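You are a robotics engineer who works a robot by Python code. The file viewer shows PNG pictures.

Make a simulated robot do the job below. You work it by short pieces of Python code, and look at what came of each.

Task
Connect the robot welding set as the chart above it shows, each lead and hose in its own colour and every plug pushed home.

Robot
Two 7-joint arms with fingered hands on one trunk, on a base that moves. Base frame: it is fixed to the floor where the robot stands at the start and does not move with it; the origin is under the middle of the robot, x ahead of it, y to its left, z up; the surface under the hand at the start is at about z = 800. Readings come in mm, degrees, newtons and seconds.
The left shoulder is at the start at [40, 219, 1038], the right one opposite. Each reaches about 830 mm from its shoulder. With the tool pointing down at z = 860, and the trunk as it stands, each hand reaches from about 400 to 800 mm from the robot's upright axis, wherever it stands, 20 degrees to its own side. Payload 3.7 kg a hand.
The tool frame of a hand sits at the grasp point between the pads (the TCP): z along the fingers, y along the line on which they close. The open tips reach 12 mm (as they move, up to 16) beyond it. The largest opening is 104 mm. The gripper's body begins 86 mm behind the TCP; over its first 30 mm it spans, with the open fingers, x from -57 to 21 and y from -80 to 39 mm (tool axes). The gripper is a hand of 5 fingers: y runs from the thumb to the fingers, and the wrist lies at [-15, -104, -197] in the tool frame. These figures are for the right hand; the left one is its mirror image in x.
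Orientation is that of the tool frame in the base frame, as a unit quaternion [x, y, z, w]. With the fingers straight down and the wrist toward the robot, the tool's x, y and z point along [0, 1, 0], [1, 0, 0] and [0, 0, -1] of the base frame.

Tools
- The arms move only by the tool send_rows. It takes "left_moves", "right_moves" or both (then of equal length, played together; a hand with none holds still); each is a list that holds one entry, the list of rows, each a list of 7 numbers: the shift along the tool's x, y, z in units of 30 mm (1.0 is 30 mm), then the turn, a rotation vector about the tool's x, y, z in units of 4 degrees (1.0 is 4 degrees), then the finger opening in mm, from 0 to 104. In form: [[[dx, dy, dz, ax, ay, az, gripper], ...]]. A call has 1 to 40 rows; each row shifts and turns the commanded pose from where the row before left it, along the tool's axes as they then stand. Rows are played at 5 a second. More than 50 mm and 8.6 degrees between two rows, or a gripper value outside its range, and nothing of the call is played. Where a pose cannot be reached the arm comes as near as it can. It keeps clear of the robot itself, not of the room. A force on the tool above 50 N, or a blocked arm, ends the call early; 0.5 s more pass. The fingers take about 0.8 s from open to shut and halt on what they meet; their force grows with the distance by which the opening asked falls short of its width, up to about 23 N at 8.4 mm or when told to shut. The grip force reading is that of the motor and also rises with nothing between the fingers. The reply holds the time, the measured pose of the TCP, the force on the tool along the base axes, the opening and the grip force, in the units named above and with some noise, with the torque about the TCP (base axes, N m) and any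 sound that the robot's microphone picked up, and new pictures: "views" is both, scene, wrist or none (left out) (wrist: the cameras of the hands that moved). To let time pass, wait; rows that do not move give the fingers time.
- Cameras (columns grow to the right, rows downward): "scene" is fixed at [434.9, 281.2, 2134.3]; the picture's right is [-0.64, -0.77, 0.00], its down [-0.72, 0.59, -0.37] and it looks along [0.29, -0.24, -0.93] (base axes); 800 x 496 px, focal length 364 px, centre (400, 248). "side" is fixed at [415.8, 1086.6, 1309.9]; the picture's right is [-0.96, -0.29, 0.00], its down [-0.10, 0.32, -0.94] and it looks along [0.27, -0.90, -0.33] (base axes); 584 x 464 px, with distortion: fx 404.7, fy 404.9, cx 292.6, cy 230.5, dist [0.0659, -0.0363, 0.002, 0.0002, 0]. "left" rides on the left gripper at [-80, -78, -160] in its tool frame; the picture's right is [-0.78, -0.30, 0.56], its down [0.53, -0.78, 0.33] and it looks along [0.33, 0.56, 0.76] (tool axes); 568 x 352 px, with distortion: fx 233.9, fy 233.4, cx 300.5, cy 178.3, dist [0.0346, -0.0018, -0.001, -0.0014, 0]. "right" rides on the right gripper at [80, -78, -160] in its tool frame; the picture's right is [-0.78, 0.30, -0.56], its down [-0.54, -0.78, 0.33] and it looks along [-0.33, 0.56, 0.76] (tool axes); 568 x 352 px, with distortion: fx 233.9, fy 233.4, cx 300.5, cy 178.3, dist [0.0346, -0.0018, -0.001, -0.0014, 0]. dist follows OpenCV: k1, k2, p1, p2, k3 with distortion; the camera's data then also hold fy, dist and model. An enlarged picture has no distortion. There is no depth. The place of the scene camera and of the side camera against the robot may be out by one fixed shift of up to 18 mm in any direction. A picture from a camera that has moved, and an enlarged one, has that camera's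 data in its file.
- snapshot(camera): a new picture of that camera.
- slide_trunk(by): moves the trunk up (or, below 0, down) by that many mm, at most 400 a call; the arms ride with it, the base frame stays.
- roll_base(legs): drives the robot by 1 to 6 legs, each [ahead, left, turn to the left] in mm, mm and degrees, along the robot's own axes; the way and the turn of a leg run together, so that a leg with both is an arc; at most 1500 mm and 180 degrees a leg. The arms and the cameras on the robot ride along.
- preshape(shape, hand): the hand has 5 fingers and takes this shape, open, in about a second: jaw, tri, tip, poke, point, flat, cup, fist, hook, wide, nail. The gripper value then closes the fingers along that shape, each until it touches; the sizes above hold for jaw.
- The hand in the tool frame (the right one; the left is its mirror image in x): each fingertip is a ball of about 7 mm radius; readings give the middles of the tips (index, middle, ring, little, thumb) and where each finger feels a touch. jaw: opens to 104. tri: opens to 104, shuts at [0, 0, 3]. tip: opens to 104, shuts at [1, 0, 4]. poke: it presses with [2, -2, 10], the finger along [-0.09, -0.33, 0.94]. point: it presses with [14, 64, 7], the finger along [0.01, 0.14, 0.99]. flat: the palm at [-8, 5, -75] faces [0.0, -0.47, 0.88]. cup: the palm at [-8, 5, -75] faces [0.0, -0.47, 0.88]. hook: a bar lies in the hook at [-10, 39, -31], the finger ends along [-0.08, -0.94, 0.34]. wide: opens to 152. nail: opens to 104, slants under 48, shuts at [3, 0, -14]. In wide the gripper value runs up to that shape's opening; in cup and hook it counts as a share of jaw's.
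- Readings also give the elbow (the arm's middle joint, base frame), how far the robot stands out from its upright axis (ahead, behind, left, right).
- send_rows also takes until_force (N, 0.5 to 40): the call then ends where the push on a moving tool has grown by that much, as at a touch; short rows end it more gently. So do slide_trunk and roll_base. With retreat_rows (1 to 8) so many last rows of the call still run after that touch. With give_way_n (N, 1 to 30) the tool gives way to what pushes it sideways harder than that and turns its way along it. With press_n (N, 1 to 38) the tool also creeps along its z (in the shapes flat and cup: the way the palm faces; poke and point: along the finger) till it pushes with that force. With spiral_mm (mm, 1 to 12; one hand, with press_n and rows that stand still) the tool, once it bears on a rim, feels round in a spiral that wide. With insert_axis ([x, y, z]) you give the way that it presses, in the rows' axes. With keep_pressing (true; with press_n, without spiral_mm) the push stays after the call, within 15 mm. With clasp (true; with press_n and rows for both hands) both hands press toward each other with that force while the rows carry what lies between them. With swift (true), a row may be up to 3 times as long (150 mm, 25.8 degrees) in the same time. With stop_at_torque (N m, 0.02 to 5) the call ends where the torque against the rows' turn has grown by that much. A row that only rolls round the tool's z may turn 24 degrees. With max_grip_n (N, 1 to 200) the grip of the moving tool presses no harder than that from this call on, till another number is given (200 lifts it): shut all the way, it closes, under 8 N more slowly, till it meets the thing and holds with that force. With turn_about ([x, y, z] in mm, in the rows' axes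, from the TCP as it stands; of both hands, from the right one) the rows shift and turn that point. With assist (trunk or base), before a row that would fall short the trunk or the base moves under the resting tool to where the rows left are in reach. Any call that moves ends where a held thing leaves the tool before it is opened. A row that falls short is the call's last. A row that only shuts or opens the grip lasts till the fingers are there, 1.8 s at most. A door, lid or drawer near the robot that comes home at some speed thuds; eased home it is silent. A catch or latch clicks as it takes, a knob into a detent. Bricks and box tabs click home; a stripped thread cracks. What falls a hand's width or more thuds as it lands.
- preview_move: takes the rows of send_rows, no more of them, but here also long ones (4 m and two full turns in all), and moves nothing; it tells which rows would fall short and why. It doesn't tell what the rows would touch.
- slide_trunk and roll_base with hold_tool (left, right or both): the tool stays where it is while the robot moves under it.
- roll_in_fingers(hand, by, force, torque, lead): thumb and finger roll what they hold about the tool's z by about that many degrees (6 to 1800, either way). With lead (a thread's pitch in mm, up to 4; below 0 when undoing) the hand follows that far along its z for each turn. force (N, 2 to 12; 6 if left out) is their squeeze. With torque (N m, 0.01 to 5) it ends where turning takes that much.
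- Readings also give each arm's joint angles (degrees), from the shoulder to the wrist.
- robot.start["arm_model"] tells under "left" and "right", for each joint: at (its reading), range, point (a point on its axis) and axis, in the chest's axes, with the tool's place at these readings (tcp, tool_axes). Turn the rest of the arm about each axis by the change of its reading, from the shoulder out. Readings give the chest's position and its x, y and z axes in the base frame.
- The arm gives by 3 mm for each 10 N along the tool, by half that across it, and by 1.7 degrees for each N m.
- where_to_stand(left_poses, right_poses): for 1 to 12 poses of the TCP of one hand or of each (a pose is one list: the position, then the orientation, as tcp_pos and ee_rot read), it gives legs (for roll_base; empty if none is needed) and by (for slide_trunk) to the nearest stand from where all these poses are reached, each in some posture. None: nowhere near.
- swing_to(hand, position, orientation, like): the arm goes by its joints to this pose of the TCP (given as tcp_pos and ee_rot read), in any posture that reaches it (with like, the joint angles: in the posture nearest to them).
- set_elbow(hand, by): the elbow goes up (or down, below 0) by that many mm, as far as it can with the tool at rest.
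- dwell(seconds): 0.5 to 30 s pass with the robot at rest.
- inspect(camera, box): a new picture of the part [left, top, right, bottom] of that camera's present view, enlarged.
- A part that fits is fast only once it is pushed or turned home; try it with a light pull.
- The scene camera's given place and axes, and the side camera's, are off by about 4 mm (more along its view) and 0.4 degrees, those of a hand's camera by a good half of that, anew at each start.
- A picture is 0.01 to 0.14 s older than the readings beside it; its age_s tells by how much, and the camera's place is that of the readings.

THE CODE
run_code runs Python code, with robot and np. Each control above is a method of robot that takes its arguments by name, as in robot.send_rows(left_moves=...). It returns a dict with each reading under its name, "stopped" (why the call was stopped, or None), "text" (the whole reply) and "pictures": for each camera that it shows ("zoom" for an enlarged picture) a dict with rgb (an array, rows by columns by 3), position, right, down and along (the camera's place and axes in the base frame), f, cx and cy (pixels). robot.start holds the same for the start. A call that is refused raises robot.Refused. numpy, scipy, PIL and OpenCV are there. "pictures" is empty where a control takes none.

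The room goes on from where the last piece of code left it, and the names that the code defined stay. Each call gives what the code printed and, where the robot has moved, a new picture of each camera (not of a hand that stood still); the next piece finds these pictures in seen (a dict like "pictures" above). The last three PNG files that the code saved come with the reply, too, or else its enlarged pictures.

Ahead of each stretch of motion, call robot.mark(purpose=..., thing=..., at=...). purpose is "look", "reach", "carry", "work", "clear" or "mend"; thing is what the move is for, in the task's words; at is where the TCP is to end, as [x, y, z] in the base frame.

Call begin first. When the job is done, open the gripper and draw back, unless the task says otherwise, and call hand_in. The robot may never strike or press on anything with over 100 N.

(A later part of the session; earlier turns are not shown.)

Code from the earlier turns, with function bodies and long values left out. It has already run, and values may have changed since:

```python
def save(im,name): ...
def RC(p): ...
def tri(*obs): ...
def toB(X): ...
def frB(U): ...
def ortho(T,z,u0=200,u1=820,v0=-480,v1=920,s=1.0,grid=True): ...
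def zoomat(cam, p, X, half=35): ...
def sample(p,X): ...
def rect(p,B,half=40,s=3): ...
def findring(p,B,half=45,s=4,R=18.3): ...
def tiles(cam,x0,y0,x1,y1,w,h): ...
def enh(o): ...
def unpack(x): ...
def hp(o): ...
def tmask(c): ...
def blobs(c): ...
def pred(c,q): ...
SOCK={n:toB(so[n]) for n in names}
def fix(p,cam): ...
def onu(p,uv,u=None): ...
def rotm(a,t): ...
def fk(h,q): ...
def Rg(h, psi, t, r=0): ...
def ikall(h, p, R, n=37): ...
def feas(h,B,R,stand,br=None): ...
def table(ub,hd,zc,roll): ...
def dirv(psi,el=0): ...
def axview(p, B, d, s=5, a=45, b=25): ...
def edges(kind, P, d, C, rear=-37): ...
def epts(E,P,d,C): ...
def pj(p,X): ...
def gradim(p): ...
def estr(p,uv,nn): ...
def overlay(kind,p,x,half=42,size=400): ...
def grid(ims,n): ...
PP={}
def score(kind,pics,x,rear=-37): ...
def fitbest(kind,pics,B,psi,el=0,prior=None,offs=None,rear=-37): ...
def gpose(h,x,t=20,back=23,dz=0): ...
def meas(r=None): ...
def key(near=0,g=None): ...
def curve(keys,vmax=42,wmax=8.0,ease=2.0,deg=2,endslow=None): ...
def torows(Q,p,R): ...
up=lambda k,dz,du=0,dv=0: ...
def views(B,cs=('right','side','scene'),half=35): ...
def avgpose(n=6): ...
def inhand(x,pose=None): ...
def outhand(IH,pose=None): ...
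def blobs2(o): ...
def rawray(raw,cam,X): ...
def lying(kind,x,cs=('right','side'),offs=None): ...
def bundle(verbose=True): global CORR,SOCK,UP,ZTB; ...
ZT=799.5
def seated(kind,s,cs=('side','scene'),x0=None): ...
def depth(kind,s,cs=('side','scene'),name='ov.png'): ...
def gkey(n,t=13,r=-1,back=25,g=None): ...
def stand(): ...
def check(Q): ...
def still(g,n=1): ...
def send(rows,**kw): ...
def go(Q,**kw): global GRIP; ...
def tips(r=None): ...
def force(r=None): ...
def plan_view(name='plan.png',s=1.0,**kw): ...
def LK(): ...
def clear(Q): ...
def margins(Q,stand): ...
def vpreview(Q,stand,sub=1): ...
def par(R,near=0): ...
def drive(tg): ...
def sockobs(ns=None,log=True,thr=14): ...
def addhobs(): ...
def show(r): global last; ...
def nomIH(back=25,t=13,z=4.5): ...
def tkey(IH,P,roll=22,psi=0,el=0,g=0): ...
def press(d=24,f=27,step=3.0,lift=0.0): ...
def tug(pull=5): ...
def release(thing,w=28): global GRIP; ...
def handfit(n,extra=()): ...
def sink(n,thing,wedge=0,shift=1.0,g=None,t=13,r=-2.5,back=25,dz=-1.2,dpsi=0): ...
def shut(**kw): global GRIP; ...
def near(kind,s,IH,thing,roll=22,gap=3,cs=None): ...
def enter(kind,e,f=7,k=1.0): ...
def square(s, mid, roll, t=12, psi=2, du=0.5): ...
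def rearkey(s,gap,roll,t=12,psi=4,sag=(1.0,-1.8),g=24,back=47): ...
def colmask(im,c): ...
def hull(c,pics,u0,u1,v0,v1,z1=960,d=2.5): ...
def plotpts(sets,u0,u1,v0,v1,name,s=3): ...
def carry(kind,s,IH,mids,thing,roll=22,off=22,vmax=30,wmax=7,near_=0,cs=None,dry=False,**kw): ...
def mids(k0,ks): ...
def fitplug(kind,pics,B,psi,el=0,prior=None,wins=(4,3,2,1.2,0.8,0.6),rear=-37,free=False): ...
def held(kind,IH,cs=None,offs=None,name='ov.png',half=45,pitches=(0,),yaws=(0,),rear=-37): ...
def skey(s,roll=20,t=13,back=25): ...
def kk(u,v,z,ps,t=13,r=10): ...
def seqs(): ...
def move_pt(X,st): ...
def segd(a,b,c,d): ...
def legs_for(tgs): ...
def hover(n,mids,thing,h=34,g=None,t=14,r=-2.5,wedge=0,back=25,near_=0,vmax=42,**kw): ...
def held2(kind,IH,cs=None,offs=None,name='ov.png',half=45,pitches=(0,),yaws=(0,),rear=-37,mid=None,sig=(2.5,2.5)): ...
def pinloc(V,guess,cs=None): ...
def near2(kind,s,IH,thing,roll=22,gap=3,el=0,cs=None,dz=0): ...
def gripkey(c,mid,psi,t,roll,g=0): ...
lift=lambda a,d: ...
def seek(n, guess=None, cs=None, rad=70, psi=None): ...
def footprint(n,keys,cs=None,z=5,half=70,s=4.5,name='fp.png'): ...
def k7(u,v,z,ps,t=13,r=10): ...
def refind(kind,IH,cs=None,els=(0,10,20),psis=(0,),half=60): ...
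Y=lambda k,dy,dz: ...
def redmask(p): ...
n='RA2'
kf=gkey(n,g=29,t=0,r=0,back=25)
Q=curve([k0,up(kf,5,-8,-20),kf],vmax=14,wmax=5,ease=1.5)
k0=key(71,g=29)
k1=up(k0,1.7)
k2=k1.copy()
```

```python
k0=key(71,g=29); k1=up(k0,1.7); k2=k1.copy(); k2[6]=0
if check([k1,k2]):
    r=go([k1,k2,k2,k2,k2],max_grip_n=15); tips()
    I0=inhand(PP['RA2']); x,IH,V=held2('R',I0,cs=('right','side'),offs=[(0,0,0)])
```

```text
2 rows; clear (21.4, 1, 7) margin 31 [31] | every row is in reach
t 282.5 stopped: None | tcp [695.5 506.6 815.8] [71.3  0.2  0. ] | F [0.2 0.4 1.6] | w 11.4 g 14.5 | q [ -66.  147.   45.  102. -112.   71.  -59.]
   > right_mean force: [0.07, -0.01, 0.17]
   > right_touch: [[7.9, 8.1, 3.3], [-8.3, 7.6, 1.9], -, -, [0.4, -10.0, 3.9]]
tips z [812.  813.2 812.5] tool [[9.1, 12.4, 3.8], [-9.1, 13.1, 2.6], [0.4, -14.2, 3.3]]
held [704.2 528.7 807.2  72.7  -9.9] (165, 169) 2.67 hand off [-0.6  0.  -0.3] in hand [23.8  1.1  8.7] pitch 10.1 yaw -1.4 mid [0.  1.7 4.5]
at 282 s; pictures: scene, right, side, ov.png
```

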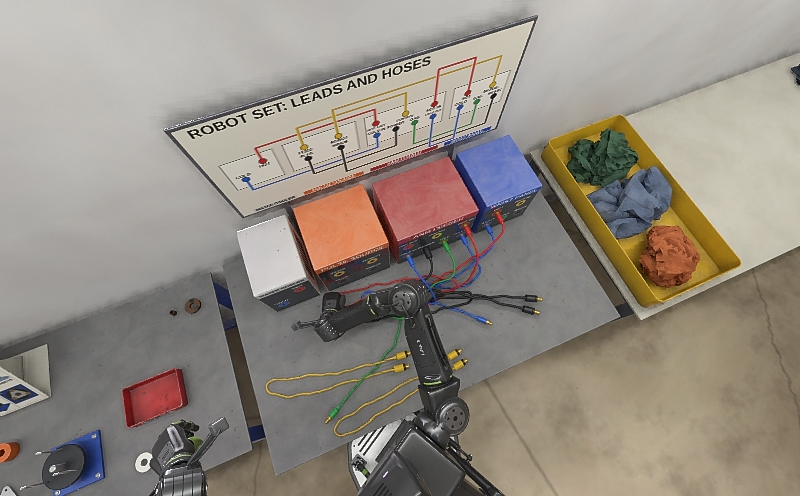

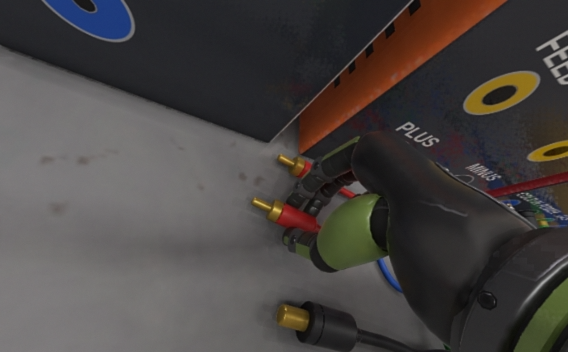

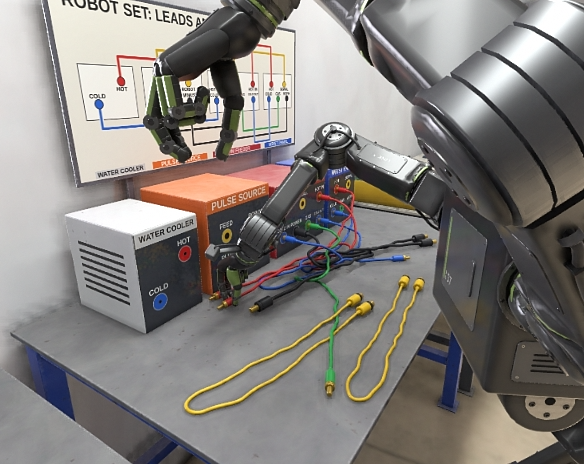

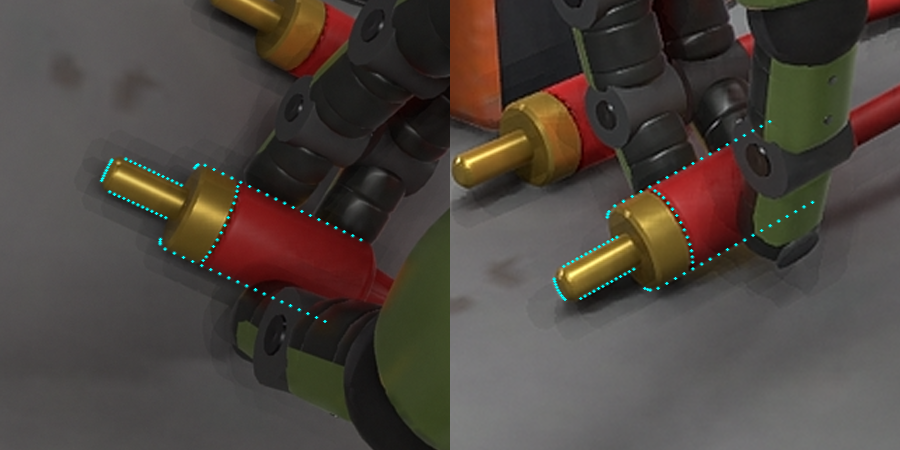

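```python
IHg=(np.array([24.0,-0.3,8.3]),np.array([np.cos(0.2),0,np.sin(0.2)]))
mids=lambda a,b:[k7(690,490,880,68,12,2),k7(660,390,985,50,28,10),k7(640,250,1005,15,26,18),k7(665,185,965,0,16,18)]
x,IH,V=carry('R','HOTOUT',IHg,mids,'red hose plug to HOT OUT',roll=17,off=12,near_=71,vmax=28,cs=('right','side'))
```

```text
22 rows; clear (-7.0, 21, 7) margin 16 [31, 28, 27, 22, 18, 16, 17, 19, 25, 27, 28] | every row is in reach
path clearance (22.1, 0, 7) home clearance (3.0, 0, 7)
t 287.4 stopped: None | tcp [713.7 177.6 948.6] [ 0.  11.3 17. ] | F [-0.5 -0.4  1.9] | w 11.3 g 14.7 | q [ -38.   97.   50.   99. -105.  107.  -48.]
   > right_touch: [[9.7, 9.0, 4.9], [-8.9, 8.0, 2.3], -, -, [1.3, -9.1, 3.9]]
tips z [942.5 938.8 949.5] tool [[8.9, 13.2, 4.2], [-9.3, 13.3, 4.4], [0.7, -13.5, 3.4]]
aim [711.6 181.  947.7  -0.   11.5  17.    0. ]
held [740.7 179.3 943.5  -1.1  -1.5] (160, 165) 2.74 hand off [-1.3 -0.7 -0.5] in hand [25.5 -0.1 10.6] pitch 12.4 yaw 1.5 mid [ 0.  -0.8  5. ]
at 288 s; pictures: scene, right, side, ov.png
```

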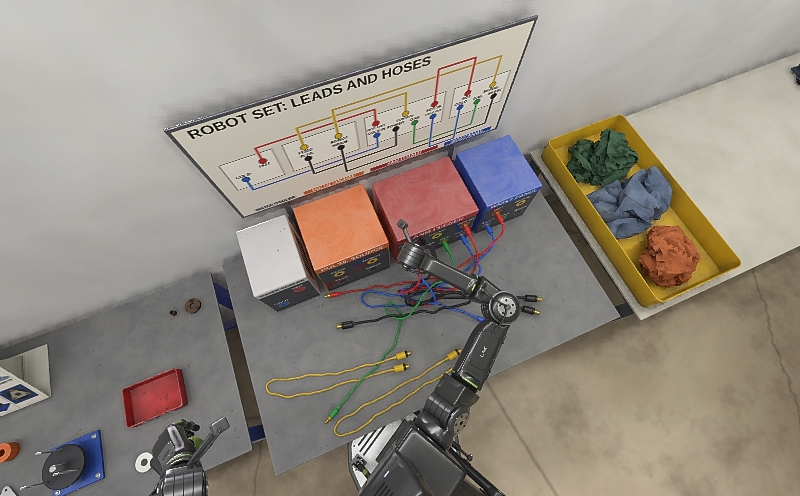

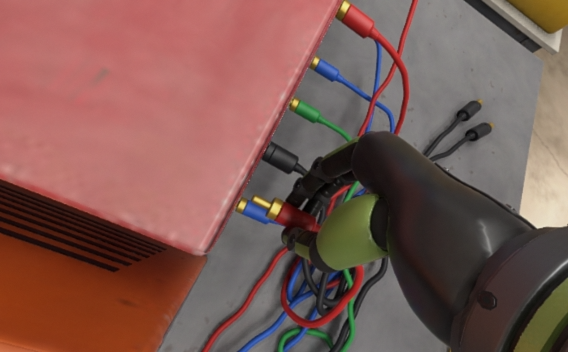

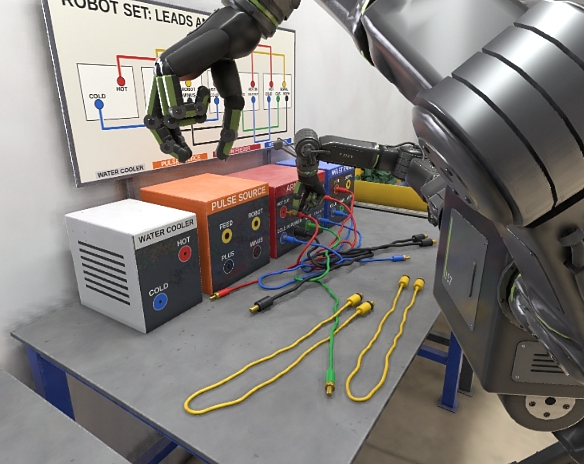

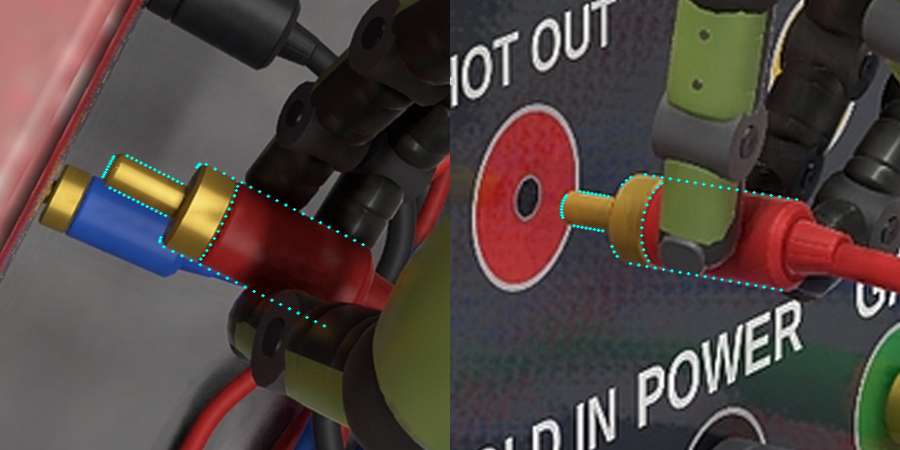

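```python
S=SOCK['HOTOUT']; e=x[:3]+16*dirv(x[3],x[4])-S; print(e)
robot.mark(purpose='work',thing='red hose plug into HOT OUT',at=frB(meas()[0]+[24,3,1]).tolist())
k0=key(0,g=0); a=up(k0,-e[2],-e[0]-2.5,-e[1]-0.3); Q=[up(k0,-e[2]*0.8,2,-e[1]*0.8),a]+[up(a,0,d) for d in np.arange(2,23,3.0)]
r=go(Q,until_force=6); tips(); print('went',meas()[0]-k0[:3])
x,IH,V=held2('R',IH,cs=('right','side'),offs=[(0,0,0)]); print('tip - socket',x[:3]+16*dirv(x[3],x[4])-S)
```

```text
[-8.1 -3.3 -1.5]
t 289.6 stopped: stopped in row 7 (right hand): the force on the tool changed by as much as was asked; the commanded pose now lies on the row's line, as far along as the tool got | tcp [723.7 182.6 949.2] [-0.3 11.  17.1] | F [-2.4 -0.6 -0.1] | w 11.7 g 15.0 | q [ -39.   99.   50.   96. -104.  105.  -48.]
   > right_touch: [[7.4, 8.8, 6.4], [-8.3, 9.4, 2.3], -, -, [-0.9, -8.9, 2.6]]
tips z [944.2 939.5 950.1] tool [[8.4, 11.9, 3.2], [-9.3, 13.3, 4.4], [-0.8, -14.5, 3.4]]
went [10.1  5.   0.6]
held [749.1 184.  942.2   3.4  -8.5] (156, 158) 2.49 hand off [-1.2 -0.7 -0.2] in hand [23.5  0.6 11.8] pitch 20.2 yaw -1.0 mid [0.  1.1 3.2]
tip - socket [ 0.2  2.7 -4.7]
at 290 s; pictures: scene, right, side, ov.png
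```

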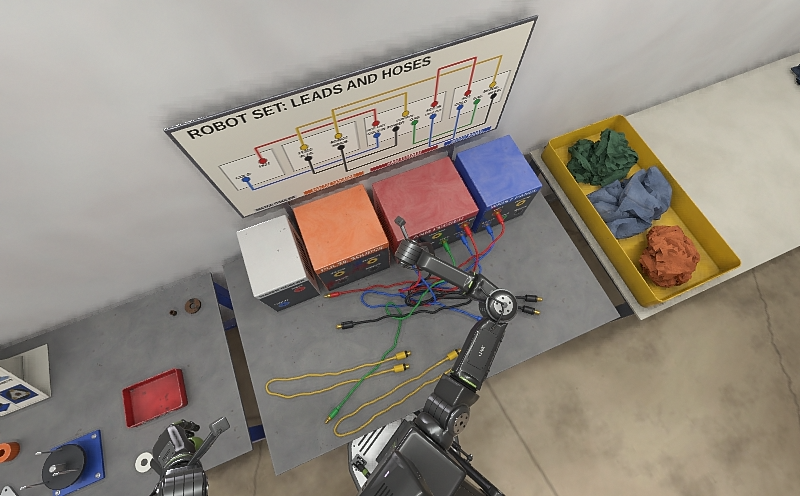

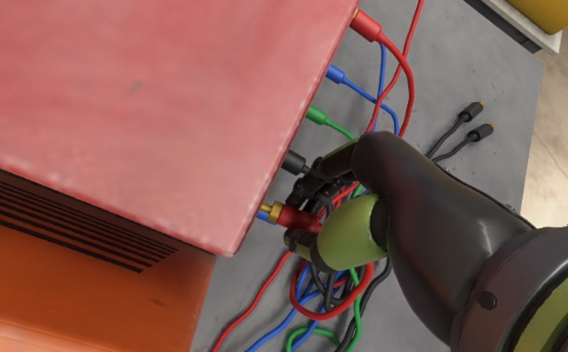

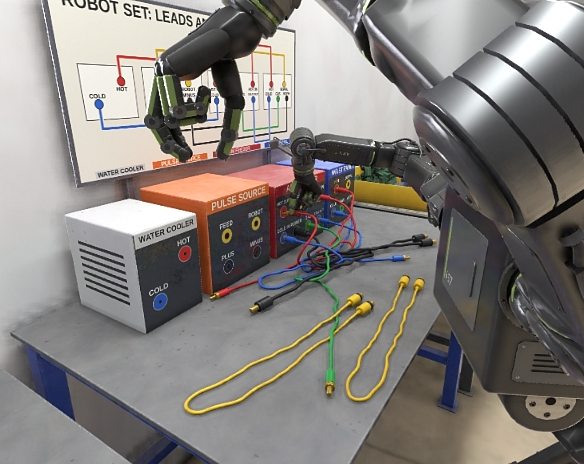

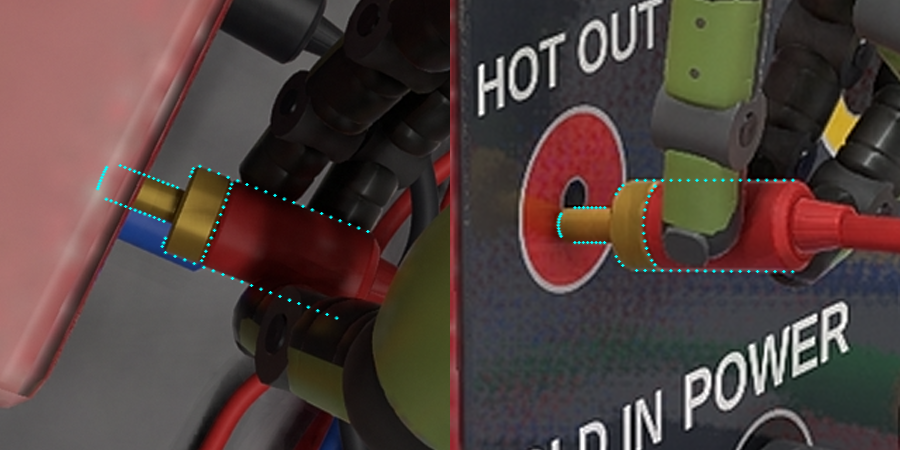

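```python
tip=IH[0]+16*IH[1]; k0=key(0,g=0); ks=tkey(IH,S-[2.0,0,0]-16*dirv(0,-2.5),roll=17,el=-2.5); km=up(k0,1,-2.5,-0.5)
r=go([km,(km+ks)/2,ks,ks]); tips()
V=views(S-[12,0,0],cs=('right','side'),half=38); xp=outhand(IH); x,q=fitplug('R',list(V.values()),xp[:3],xp[3],xp[4],free=True); IH=inhand(x); e=x[:3]+16*dirv(x[3],x[4])-S; print(x,q,'tip',e)
save(grid([overlay('R',V[c],x,half=40,size=450) for c in V],2),'ov.png')
```

```text
t 294.9 stopped: None | tcp [721.9 182.8 950.4] [-1.3 18.1 17. ] | F [-1.   0.  -0.4] | w 11.5 g 15.6 | q [ -37.   96.   50.  102. -109.  105.  -41.]
   > right_touch: [[8.3, 7.5, 5.1], [-7.8, 7.1, 2.5], -, -, [1.7, -8.9, 3.3]]
tips z [946.5 941.9 951.3] tool [[8.4, 11.9, 3.2], [-8.8, 11.4, 2.8], [1.3, -13.2, 3.7]]
[748.6 183.9 945.5   2.   -6.4] (118, 158) tip [-0.3  2.1 -0.9]
at 295 s; pictures: scene, right, side, ov.png
```

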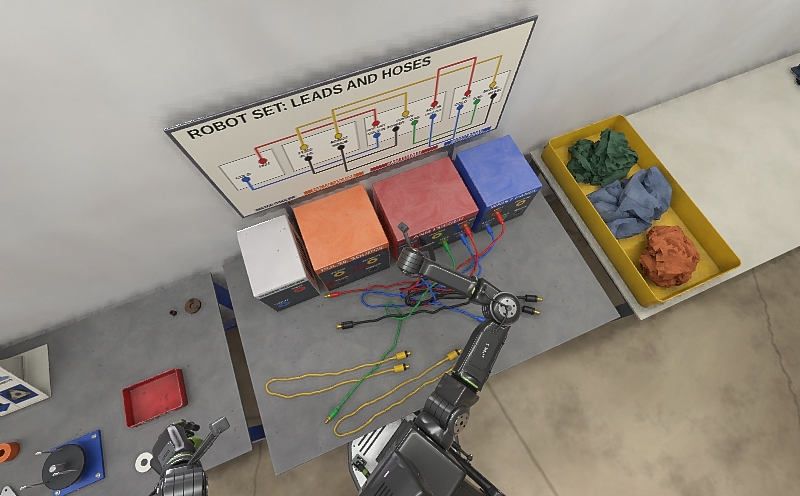

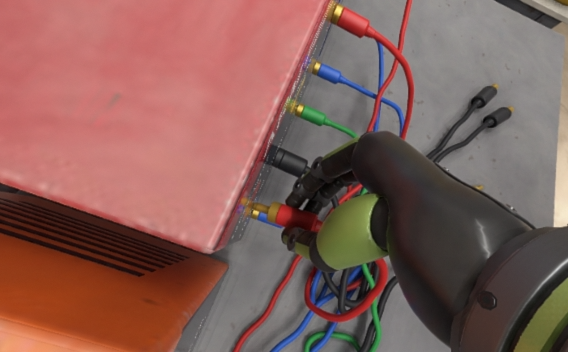

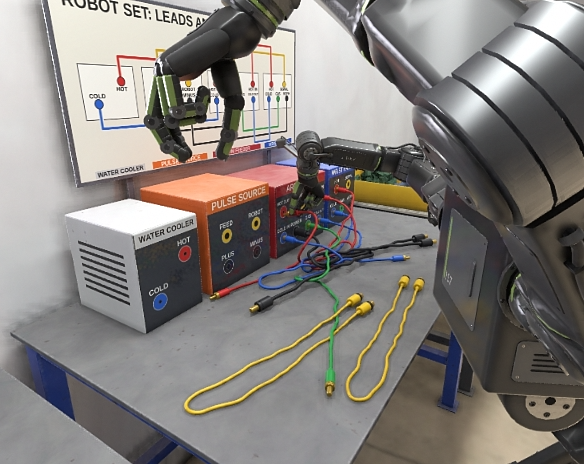

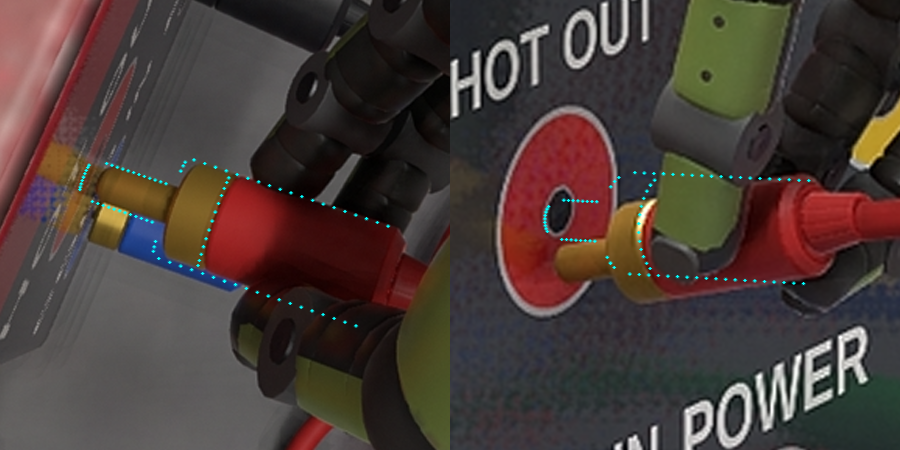

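```python
V=views(S-[12,0,4],cs=('right','side'),half=38); x,q=fitplug('R',list(V.values()),np.array([747.5,183.5,941.]),0,-19,free=True); IH=inhand(x); e=x[:3]+16*dirv(x[3],x[4])-S; print(x,q,'tip',e,IH)
if q[0]>0.88*q[1] and e[2]>-16:
    k0=key(0,g=0); a=up(k0,-e[2]+0.6,-e[0]-1.2,-e[1])
    r=go([up(k0,-e[2]*0.6,min(0,-e[0]-2),-e[1]*0.6),a,a,up(a,-0.3,2),up(a,-0.8,4),up(a,-1.3,5.5)]); tips()
    V0=V; V=views(S-[12,0,0],cs=('right','side'),half=38); xp=outhand(IH); x,q=fitplug('R',list(V.values()),xp[:3],xp[3],xp[4],free=True); IH=inhand(x); e=x[:3]+16*dirv(x[3],x[4])-S; print(x,q,'tip',e)
save(grid([overlay('R',V[c],x,half=40,size=450) for c in V],2),'ov.png')
```

```text
[746.  185.  943.3   7.8 -19.7] (114, 142) tip [-3.8  4.7 -6.6] (array([20.5, -0.5, 14.7]), array([ 0.8, -0. ,  0.6]))
at 299 s; pictures: ov.png
```

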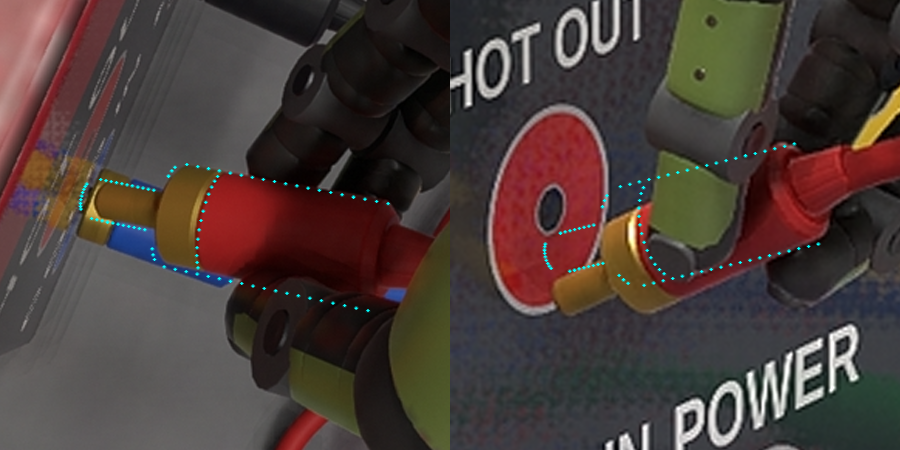

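```python
def qfit(kind,seeds,c,cs=('right','side')):
    V=views(c,cs=cs,half=40); best=None
    for P,ps,el in seeds:
        x,q=fitplug(kind,list(V.values()),P,ps,el,free=True,wins=(4,2.5,1.2,0.7)); s_=score(kind,list(V.values()),x,-37)
        if best is None or s_>best[2]: best=(x,q,round(float(s_),2))
    return best[0],best[2],V
p,R=meas(); gc=p+R@[0,-0.5,3.5]
x,s_,V=qfit('R',[(gc+25*dirv(8,el),8,el) for el in (-30,-38,-46)],S-[18,0,8]); IH=inhand(x); print('a',x,s_,IH); ims=[overlay('R',V[c],x,half=40,size=400) for c in V]
if s_>2.2:
    for el in range(-5,-30,-2):
        ks=tkey(IH,S-[3.5,0,-1.0]-16*dirv(0,el),roll=14,el=el)
        if ks[4]<=46: break
    k0=key(0,g=0); print(ks,el,margins([ks],stand())); km=(k0+ks)/2; km[0]-=5
    r=go(curve([k0,km,ks],vmax=12,wmax=8.3,ease=0.6))
    xp=outhand(IH); x,s_,V=qfit('R',[(xp[:3],xp[3],xp[4]),(xp[:3]-[0,0,3],xp[3],xp[4]-7)],S-[18,0,0]); IH=inhand(x); e=x[:3]+16*dirv(x[3],x[4])-S; print('b',x,s_,'tip',e); ims+=[overlay('R',V[c],x,half=40,size=400) for c in V]
    if s_>2.2 and np.abs(e[1:]).max()<10:
        k0=key(0,g=0); a=up(k0,-e[2]+1.0,-e[0]-1.5,-e[1]); sl=np.tan(np.radians(x[4]))*0.5
        r=go([up(k0,-e[2]+1,min(0,-e[0]-2.5),-e[1]),a]+[up(a,sl*d,d) for d in (2.5,5,7.5,9)]); tips()
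        xp=outhand(IH); x,s_,V=qfit('R',[(xp[:3],xp[3],xp[4]),(xp[:3]-[0,0,3],xp[3],xp[4]-7)],S-[12,0,0]); IH=inhand(x); e=x[:3]+16*dirv(x[3],x[4])-S; print('c',x,s_,'tip',e); ims+=[overlay('R',V[c],x,half=40,size=400) for c in V]
save(grid(ims,2),'ov.png')
```

```text
a [745.8 185.1 937.8  10.5 -30.6] 2.61 (array([18.7,  1. , 19.7]), array([ 0.6, -0. ,  0.8]))
[718.3 184.3 947.8  -2.5  45.2  14.    0. ] -5 [21]
t 303.3 stopped: None | tcp [719.2 184.2 948.4] [-2.4 45.  13.6] | F [ 0.7 -0.6 -0.6] | w 10.1 g 15.1 | q [ -38.   86.   46.  123. -135.  103.  -17.]
   > right_touch: [[9.2, 9.2, 4.2], [-6.5, 5.1, 1.5], -, -, [0.4, -7.2, 1.6]]
b [745.5 181.7 946.4   0.2  -4.4] 2.45 tip [-3.3 -0.5  0.7]
t 306.1 stopped: None | tcp [726.6 183.5 947.4] [-2.5 44.6 13.7] | F [-4.2 -0.1 -0.5] | w 9.6 g 14.6 | q [ -38.   88.   45.  121. -134.  102.  -17.]
   > right_touch: [[9.4, 9.5, 5.2], [-6.9, 5.1, 0.0], -, -, [-0.1, -7.2, 1.6]]
tips z [947.4 936.7 948.8] tool [[8.8, 13.8, 3.9], [-10.0, 9.2, 2.5], [0.0, -11.7, 2.0]]
c [751.2 181.7 946.3  -1.4  -6.6] 2.51 tip [ 2.3 -0.9 -0.1]
at 306 s; pictures: scene, right, side, ov.png
```

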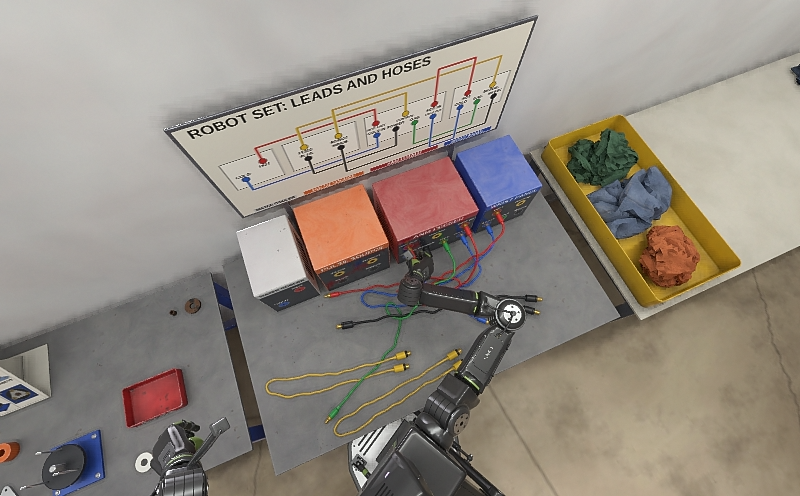

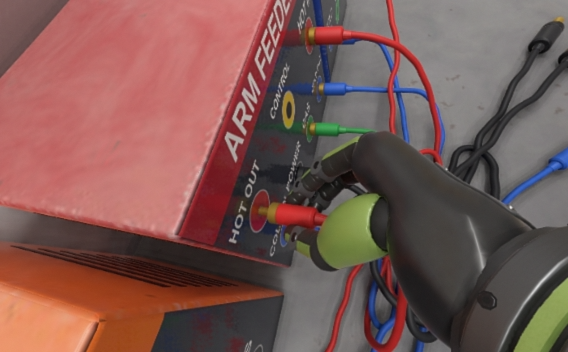

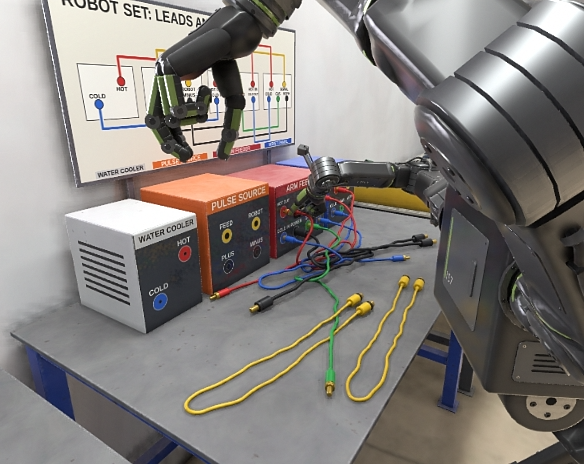

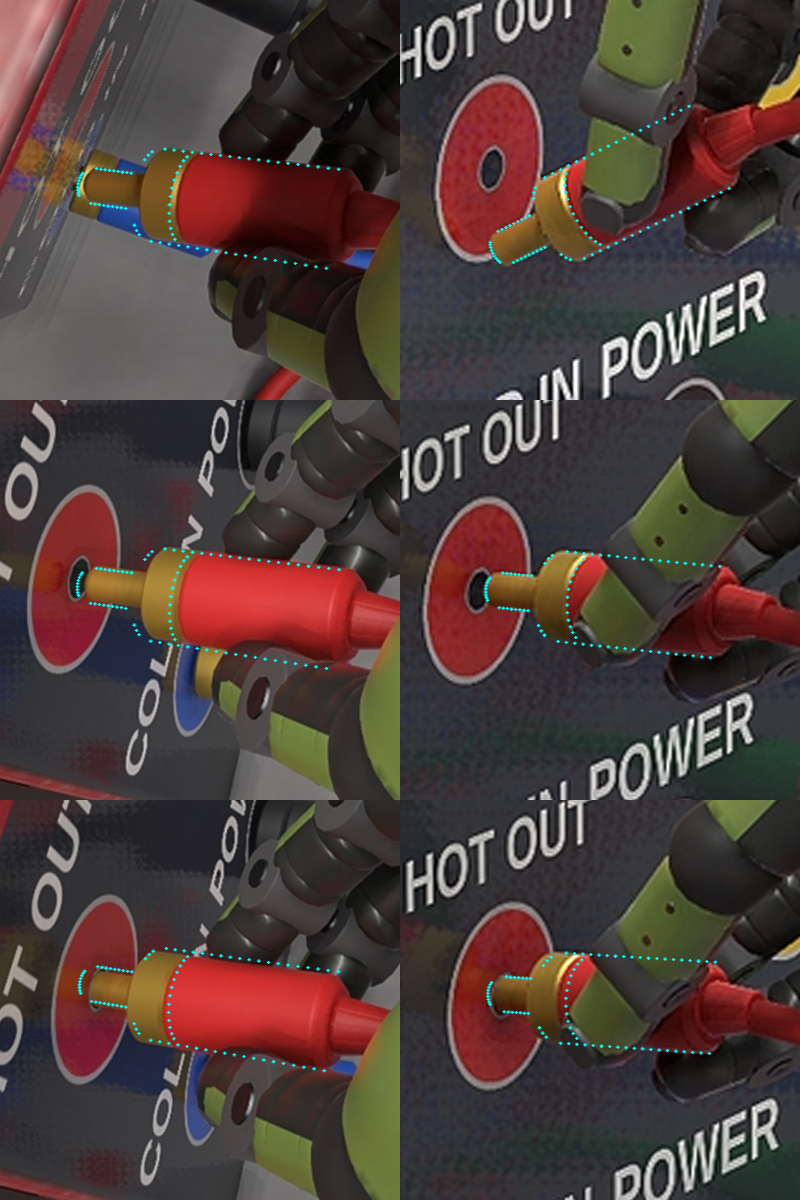

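```python
k0=key(0,g=0); p,R=meas(); ax=(R.T@[1,0,0]).tolist()
r=go([up(k0,dz,du,dv) for dz,du,dv in [(-1.5,0,-0.3),(-3,0.5,-0.6),(-4.3,1.5,-0.8),(-4.8,3,-0.8),(-4.8,4,-0.8)]],press_n=5,insert_axis=ax); tips()
xp=outhand(IH); x,s_,V=qfit('R',[(xp[:3],xp[3],xp[4]),(np.array([xp[0],S[1],S[2]]),0,0)],S-[12,0,0]); IH=inhand(x); e=x[:3]+16*dirv(x[3],x[4])-S; print('c',x,s_,'tip',e); ims=[overlay('R',V[c],x,half=40,size=400) for c in V]
if e[0]>5.5:
    mid=np.array([0,-0.3,2.8]); p,R=meas(); c=p+R@mid; k0=key(0,g=0); print(c-S)
    Q=curve([k0,gripkey([c[0]+0.5,S[1]+0.3,S[2]-0.5],mid,0,14,15)],vmax=8,wmax=7,ease=1); r=go(Q); tips()
    x,s_,V=qfit('R',[(np.array([x[0],S[1],S[2]]),0,0)],S-[12,0,0]); IH=inhand(x); print('d',x,s_,'tip',x[:3]+16*dirv(x[3],x[4])-S,IH); ims+=[overlay('R',V[c],x,half=40,size=400) for c in V]
save(grid(ims,2),'ov.png')
```

```text
t 307.4 stopped: None | tcp [730.9 183.7 944.3] [-2.2 45.  13.8] | F [-2.9  1.3  1.2] | w 9.6 g 14.7 | q [ -38.   88.   45.  120. -135.  100.  -17.]
   > right_touch: [[8.7, 8.0, 3.5], [-7.7, 5.1, 0.1], -, -, [0.4, -7.1, 1.7]]
tips z [944.6 933.5 944.8] tool [[8.8, 13.2, 3.8], [-10.0, 9.2, 2.5], [0.0, -11.9, 3.4]]
c [756.3 181.4 945.1  -0.4  -2.5] 2.46 tip [ 7.6 -1.  -0.1]
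[-31.8   2.1  -2.1]
t 308.9 stopped: None | tcp [732.5 183.1 940.9] [-0.4 13.6 15.2] | F [-3.6  2.3 -5.8] | w 7.5 g 15.0 | q [ -37.  100.   45.   97. -105.  102.  -45.]
   > right_touch: [[9.8, 8.5, 1.7], [-7.6, 5.8, -3.4], -, -, [0.4, -6.6, -4.9]]
tips z [935.4 935.  941.6] tool [[9.6, 12.4, 4.7], [-9.6, 6.6, 2.1], [-0.3, -9.2, 1.8]]
d [758.5 181.4 945.4   4.5  -1. ] 1.87 tip [9.7 0.3 0.6] (array([26.4,  0.3,  1.5]), array([ 1. , -0.1,  0.3]))
at 309 s; pictures: scene, right, side, ov.png
```

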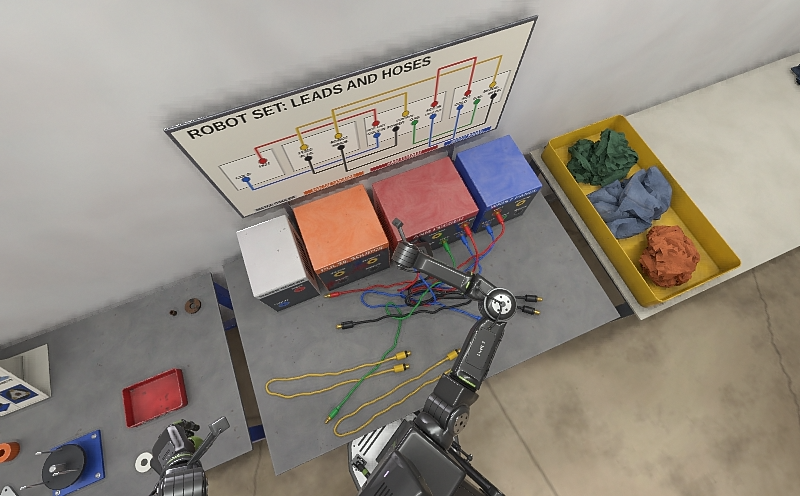

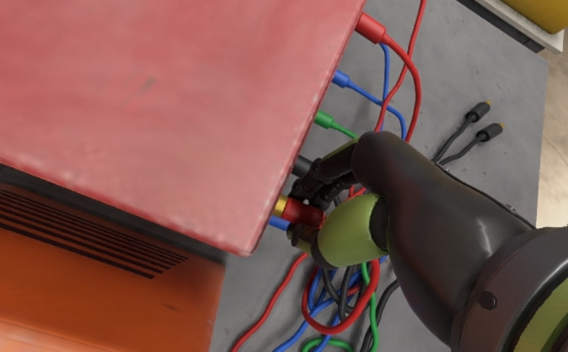

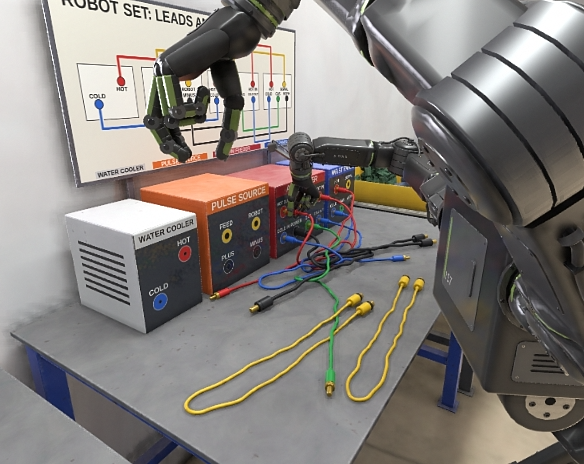

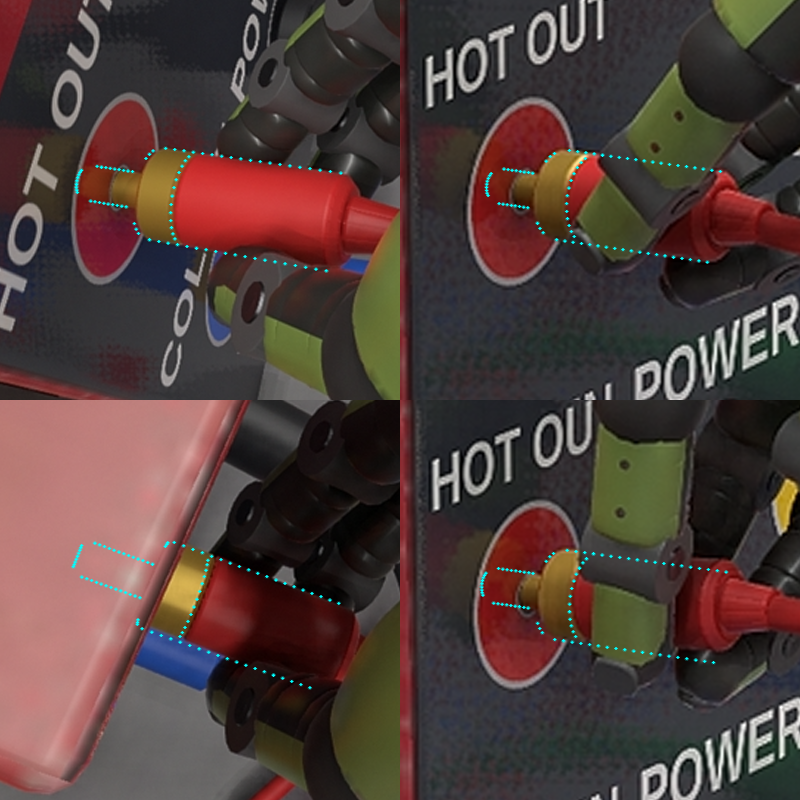

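```python
k0=key(0,g=22); r=go([k0,k0])
x,s_,V=qfit('R',[(np.array([757,S[1],S[2]]),0,0),(np.array([754,S[1],S[2]]),0,-4)],S-[12,0,0]); print(x,s_); ims=[overlay('R',V[c],x,half=40,size=400) for c in V]
if x[0]>752.5 and s_>1.6:
    c=np.array([x[0]-27,S[1],S[2]]); kg=gripkey(c,np.array([0,-0.3,3.8]),0,10,15,22); ks=kg.copy(); ks[6]=0
    r=go([kg,kg,ks,ks,ks,ks],max_grip_n=200); tips()
    r=press(d=19,f=27)
    V=views(S-[15,0,0],cs=('side',),half=36); save(axview(V['side'],S-[20,0,0],dirv(0),s=7,a=42,b=22),'a.png')
save(grid(ims,2),'ov.png')
```

```text
t 311.2 stopped: None | tcp [731.9 184.4 941.7] [-0.4 13.6 15.2] | F [-0.   0.7  0.7] | w 23.0 g 0.0 | q [ -37.  101.   45.   97. -105.  102.  -44.]
   > right_mean force: [-0.44, 0.75, -1.41]
[758.6 183.  945.2  -4.5  -3.2] 1.95
t 313.5 stopped: None | tcp [735.7 178.3 951.8] [ 0.1 10.8 14.7] | F [ 4.6 -0.4  2.6] | w 8.0 g 23.4 | q [ -37.  102.   45.   93. -103.  104.  -49.]
   > right_mean force: [0.21, -0.3, 0.31]
   > right_touch: [[4.6, 5.6, 6.6], [-12.7, 3.3, 3.9], -, -, [-1.9, -12.4, 4.0]]
tips z [947.6 944.2 953.3] tool [[4.9, 7.4, 3.4], [-12.8, 6.9, 3.7], [-1.4, -17.0, 2.7]]
t 315.3 stopped: None | tcp [744.6 175.3 953.4] [-0.1  9.5 14.8] | F [-15.6  -3.8   3.9] | w 7.3 g 23.2 | q [ -39.  105.   44.   88. -101.  102.  -52.]
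   > right_touch: [[3.1, 2.1, 5.0], [-14.1, 3.2, 5.3], -, -, [-7.9, -10.8, 3.4]]
tips z [949.5 946.9 953.4] tool [[3.3, 5.7, 3.1], [-12.3, 7.2, 2.8], [-8.7, -15.0, 2.5]]
at 315 s; pictures: scene, right, left, side, a.png, ov.png
```

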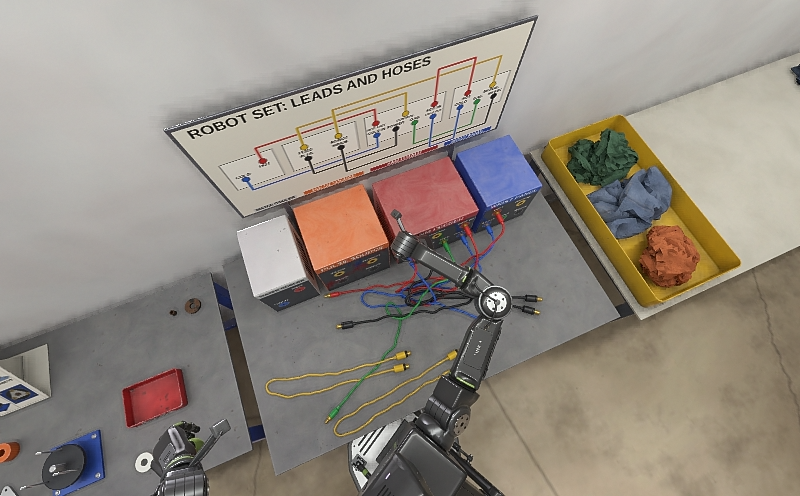

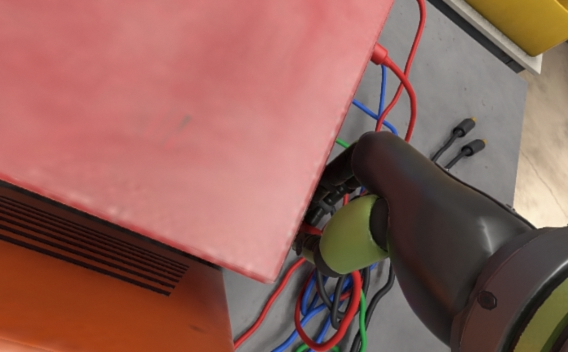

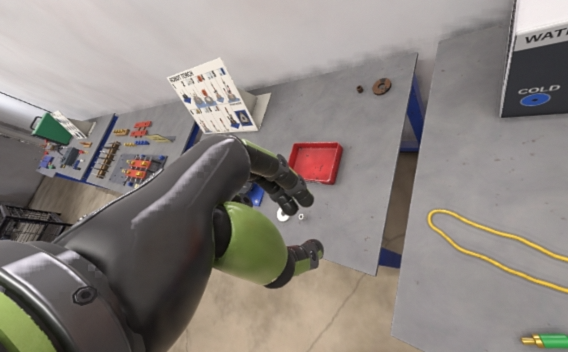

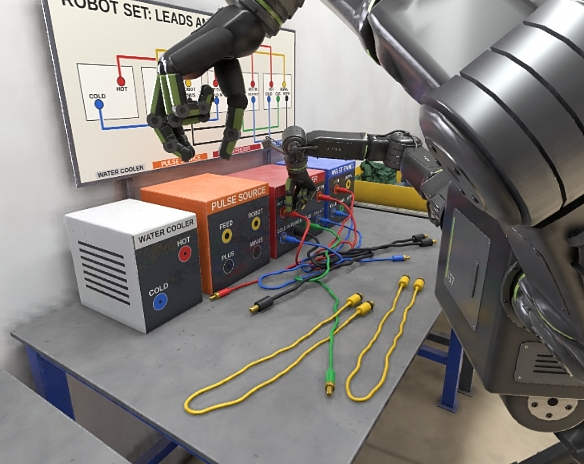

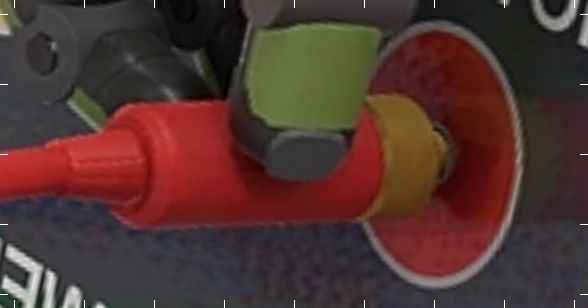

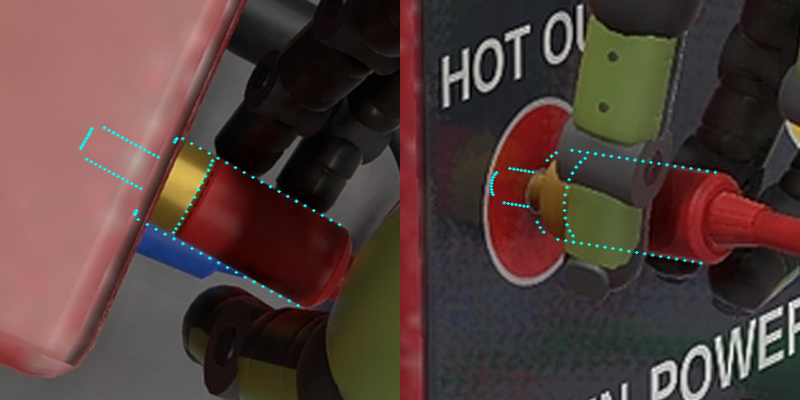

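```python
def settle(k,tol=1.0,n=2):
    for i in range(n):
        e_=k[:3]-meas()[0]
        if np.abs(e_).max()<tol: break
        go([k,k])
k0=key(0,g=24); kr=rearkey('HOTOUT',5.0,15,t=12,psi=2,sag=(0.5,-0.5)); print(kr)
robot.mark(purpose='mend',thing='red hose plug into HOT OUT',at=frB(kr[:3]).tolist())
a=up(k0,0,-9); a[6]=0; r=go([a,up(k0,0,-10),up(k0,0,-11)])
r=go(curve([key(0,g=24),kr],vmax=10,ease=1)); settle(kr)
V=views(S-[25,0,0],cs=('side','right'),half=42); save(np.hstack([axview(V[c],S-[30,0,0],dirv(0),s=7,a=48,b=26) for c in V]),'a.png')
x,s_,V=qfit('R',[(np.array([759,S[1],S[2]]),0,0)],S-[18,0,0]); print(x,s_,inhand(x))
```

```text
[712.  181.8 947.4   2.   12.   15.   24. ]
t 316.4 stopped: None | tcp [741.3 179.1 952.1] [ 0.  10.  14.8] | F [ 0.  -0.4 -0.9] | w 25.3 g 0.1 | q [ -38.  104.   44.   90. -102.  103.  -50.]
t 317.7 stopped: None | tcp [712.3 181.7 946.3] [ 2.1 12.1 15. ] | F [0.4 0.5 0.2] | w 25.2 g 0.0 | q [ -33.   97.   44.  101. -106.  106.  -48.]
t 318.1 stopped: None | tcp [711.8 181.9 946.7] [ 2.1 12.1 15. ] | F [-0.7  0.2  0.7] | w 25.2 g 0.1 | q [ -33.   97.   44.  101. -106.  107.  -48.]
[760.2 181.2 943.7  -2.3  -0.8] 2.56 (array([46.8,  3.2, 12.3]), array([1. , 0.1, 0.2]))
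at 318 s; pictures: scene, right, left, side, a.png
```

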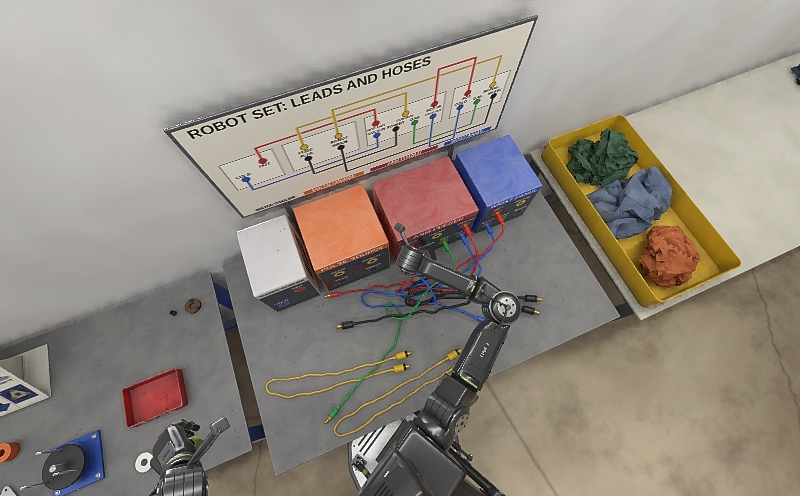

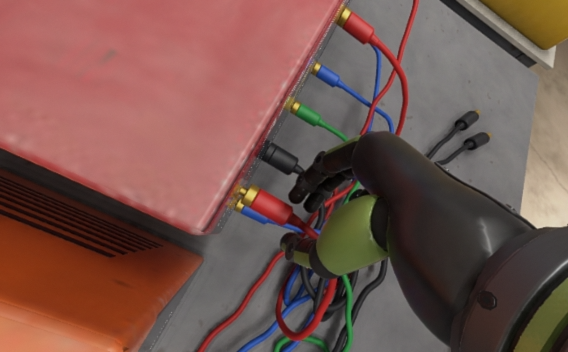

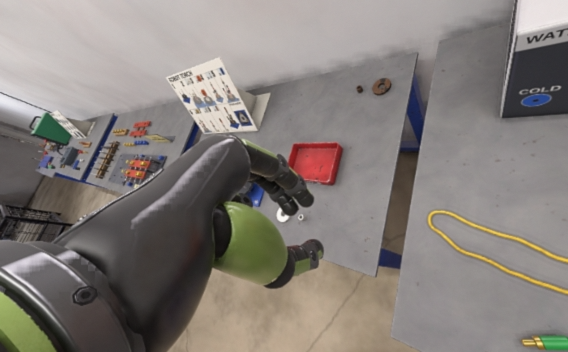

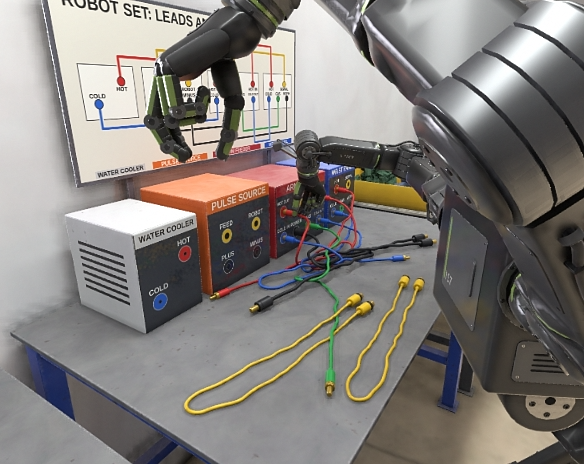

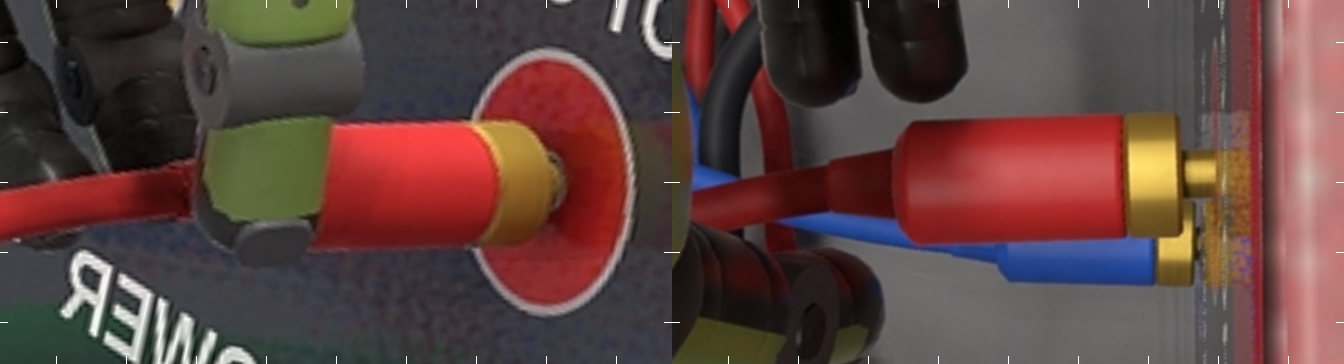

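```python
r=shut(); r=press(d=24,f=32,lift=0.5)
V=views(S-[25,0,0],cs=('side','right'),half=42); save(np.hstack([axview(V[c],S-[20,0,0],dirv(0),s=7,a=42,b=22) for c in V]),'a.png')
```

```text
t 319.8 stopped: None | tcp [710.  180.5 948.3] [ 2.1 12.1 15. ] | F [-0.  -1.3  1.5] | w 7.1 g 23.2 | q [ -33.   97.   44.  101. -106.  107.  -48.]
   > right_mean force: [-0.26, -0.86, 0.46]
   > right_touch: [[9.3, 6.7, 5.8], -, -, -, [-0.1, -6.9, 2.6]]
tips z [944.6 941.8 948.5] tool [[9.2, 11.3, 2.8], [-9.0, 4.5, 3.7], [0.4, -12.9, 3.4]]
t 322.3 stopped: stopped in row 8 (right hand): the force on the tool changed by as much as was asked; the commanded pose now lies on the row's line, as far along as the tool got | tcp [718.3 177.9 947.5] [ 2.2 11.  15.1] | F [-14.2  -3.2   1.4] | w 2.0 g 23.0 | q [ -33.   99.   43.   97. -105.  105.  -50.]
   > right_touch: [[9.7, 4.4, 5.2], [-4.5, -0.1, 4.7], -, -, [0.1, -7.9, 5.2]]
   > heard: snap
tips z [944.7 940.2 948.8] tool [[9.0, 8.6, 2.3], [-8.6, 4.0, 4.9], [-0.9, -13.1, 2.1]]
at 322 s; pictures: scene, right, side, a.png
```

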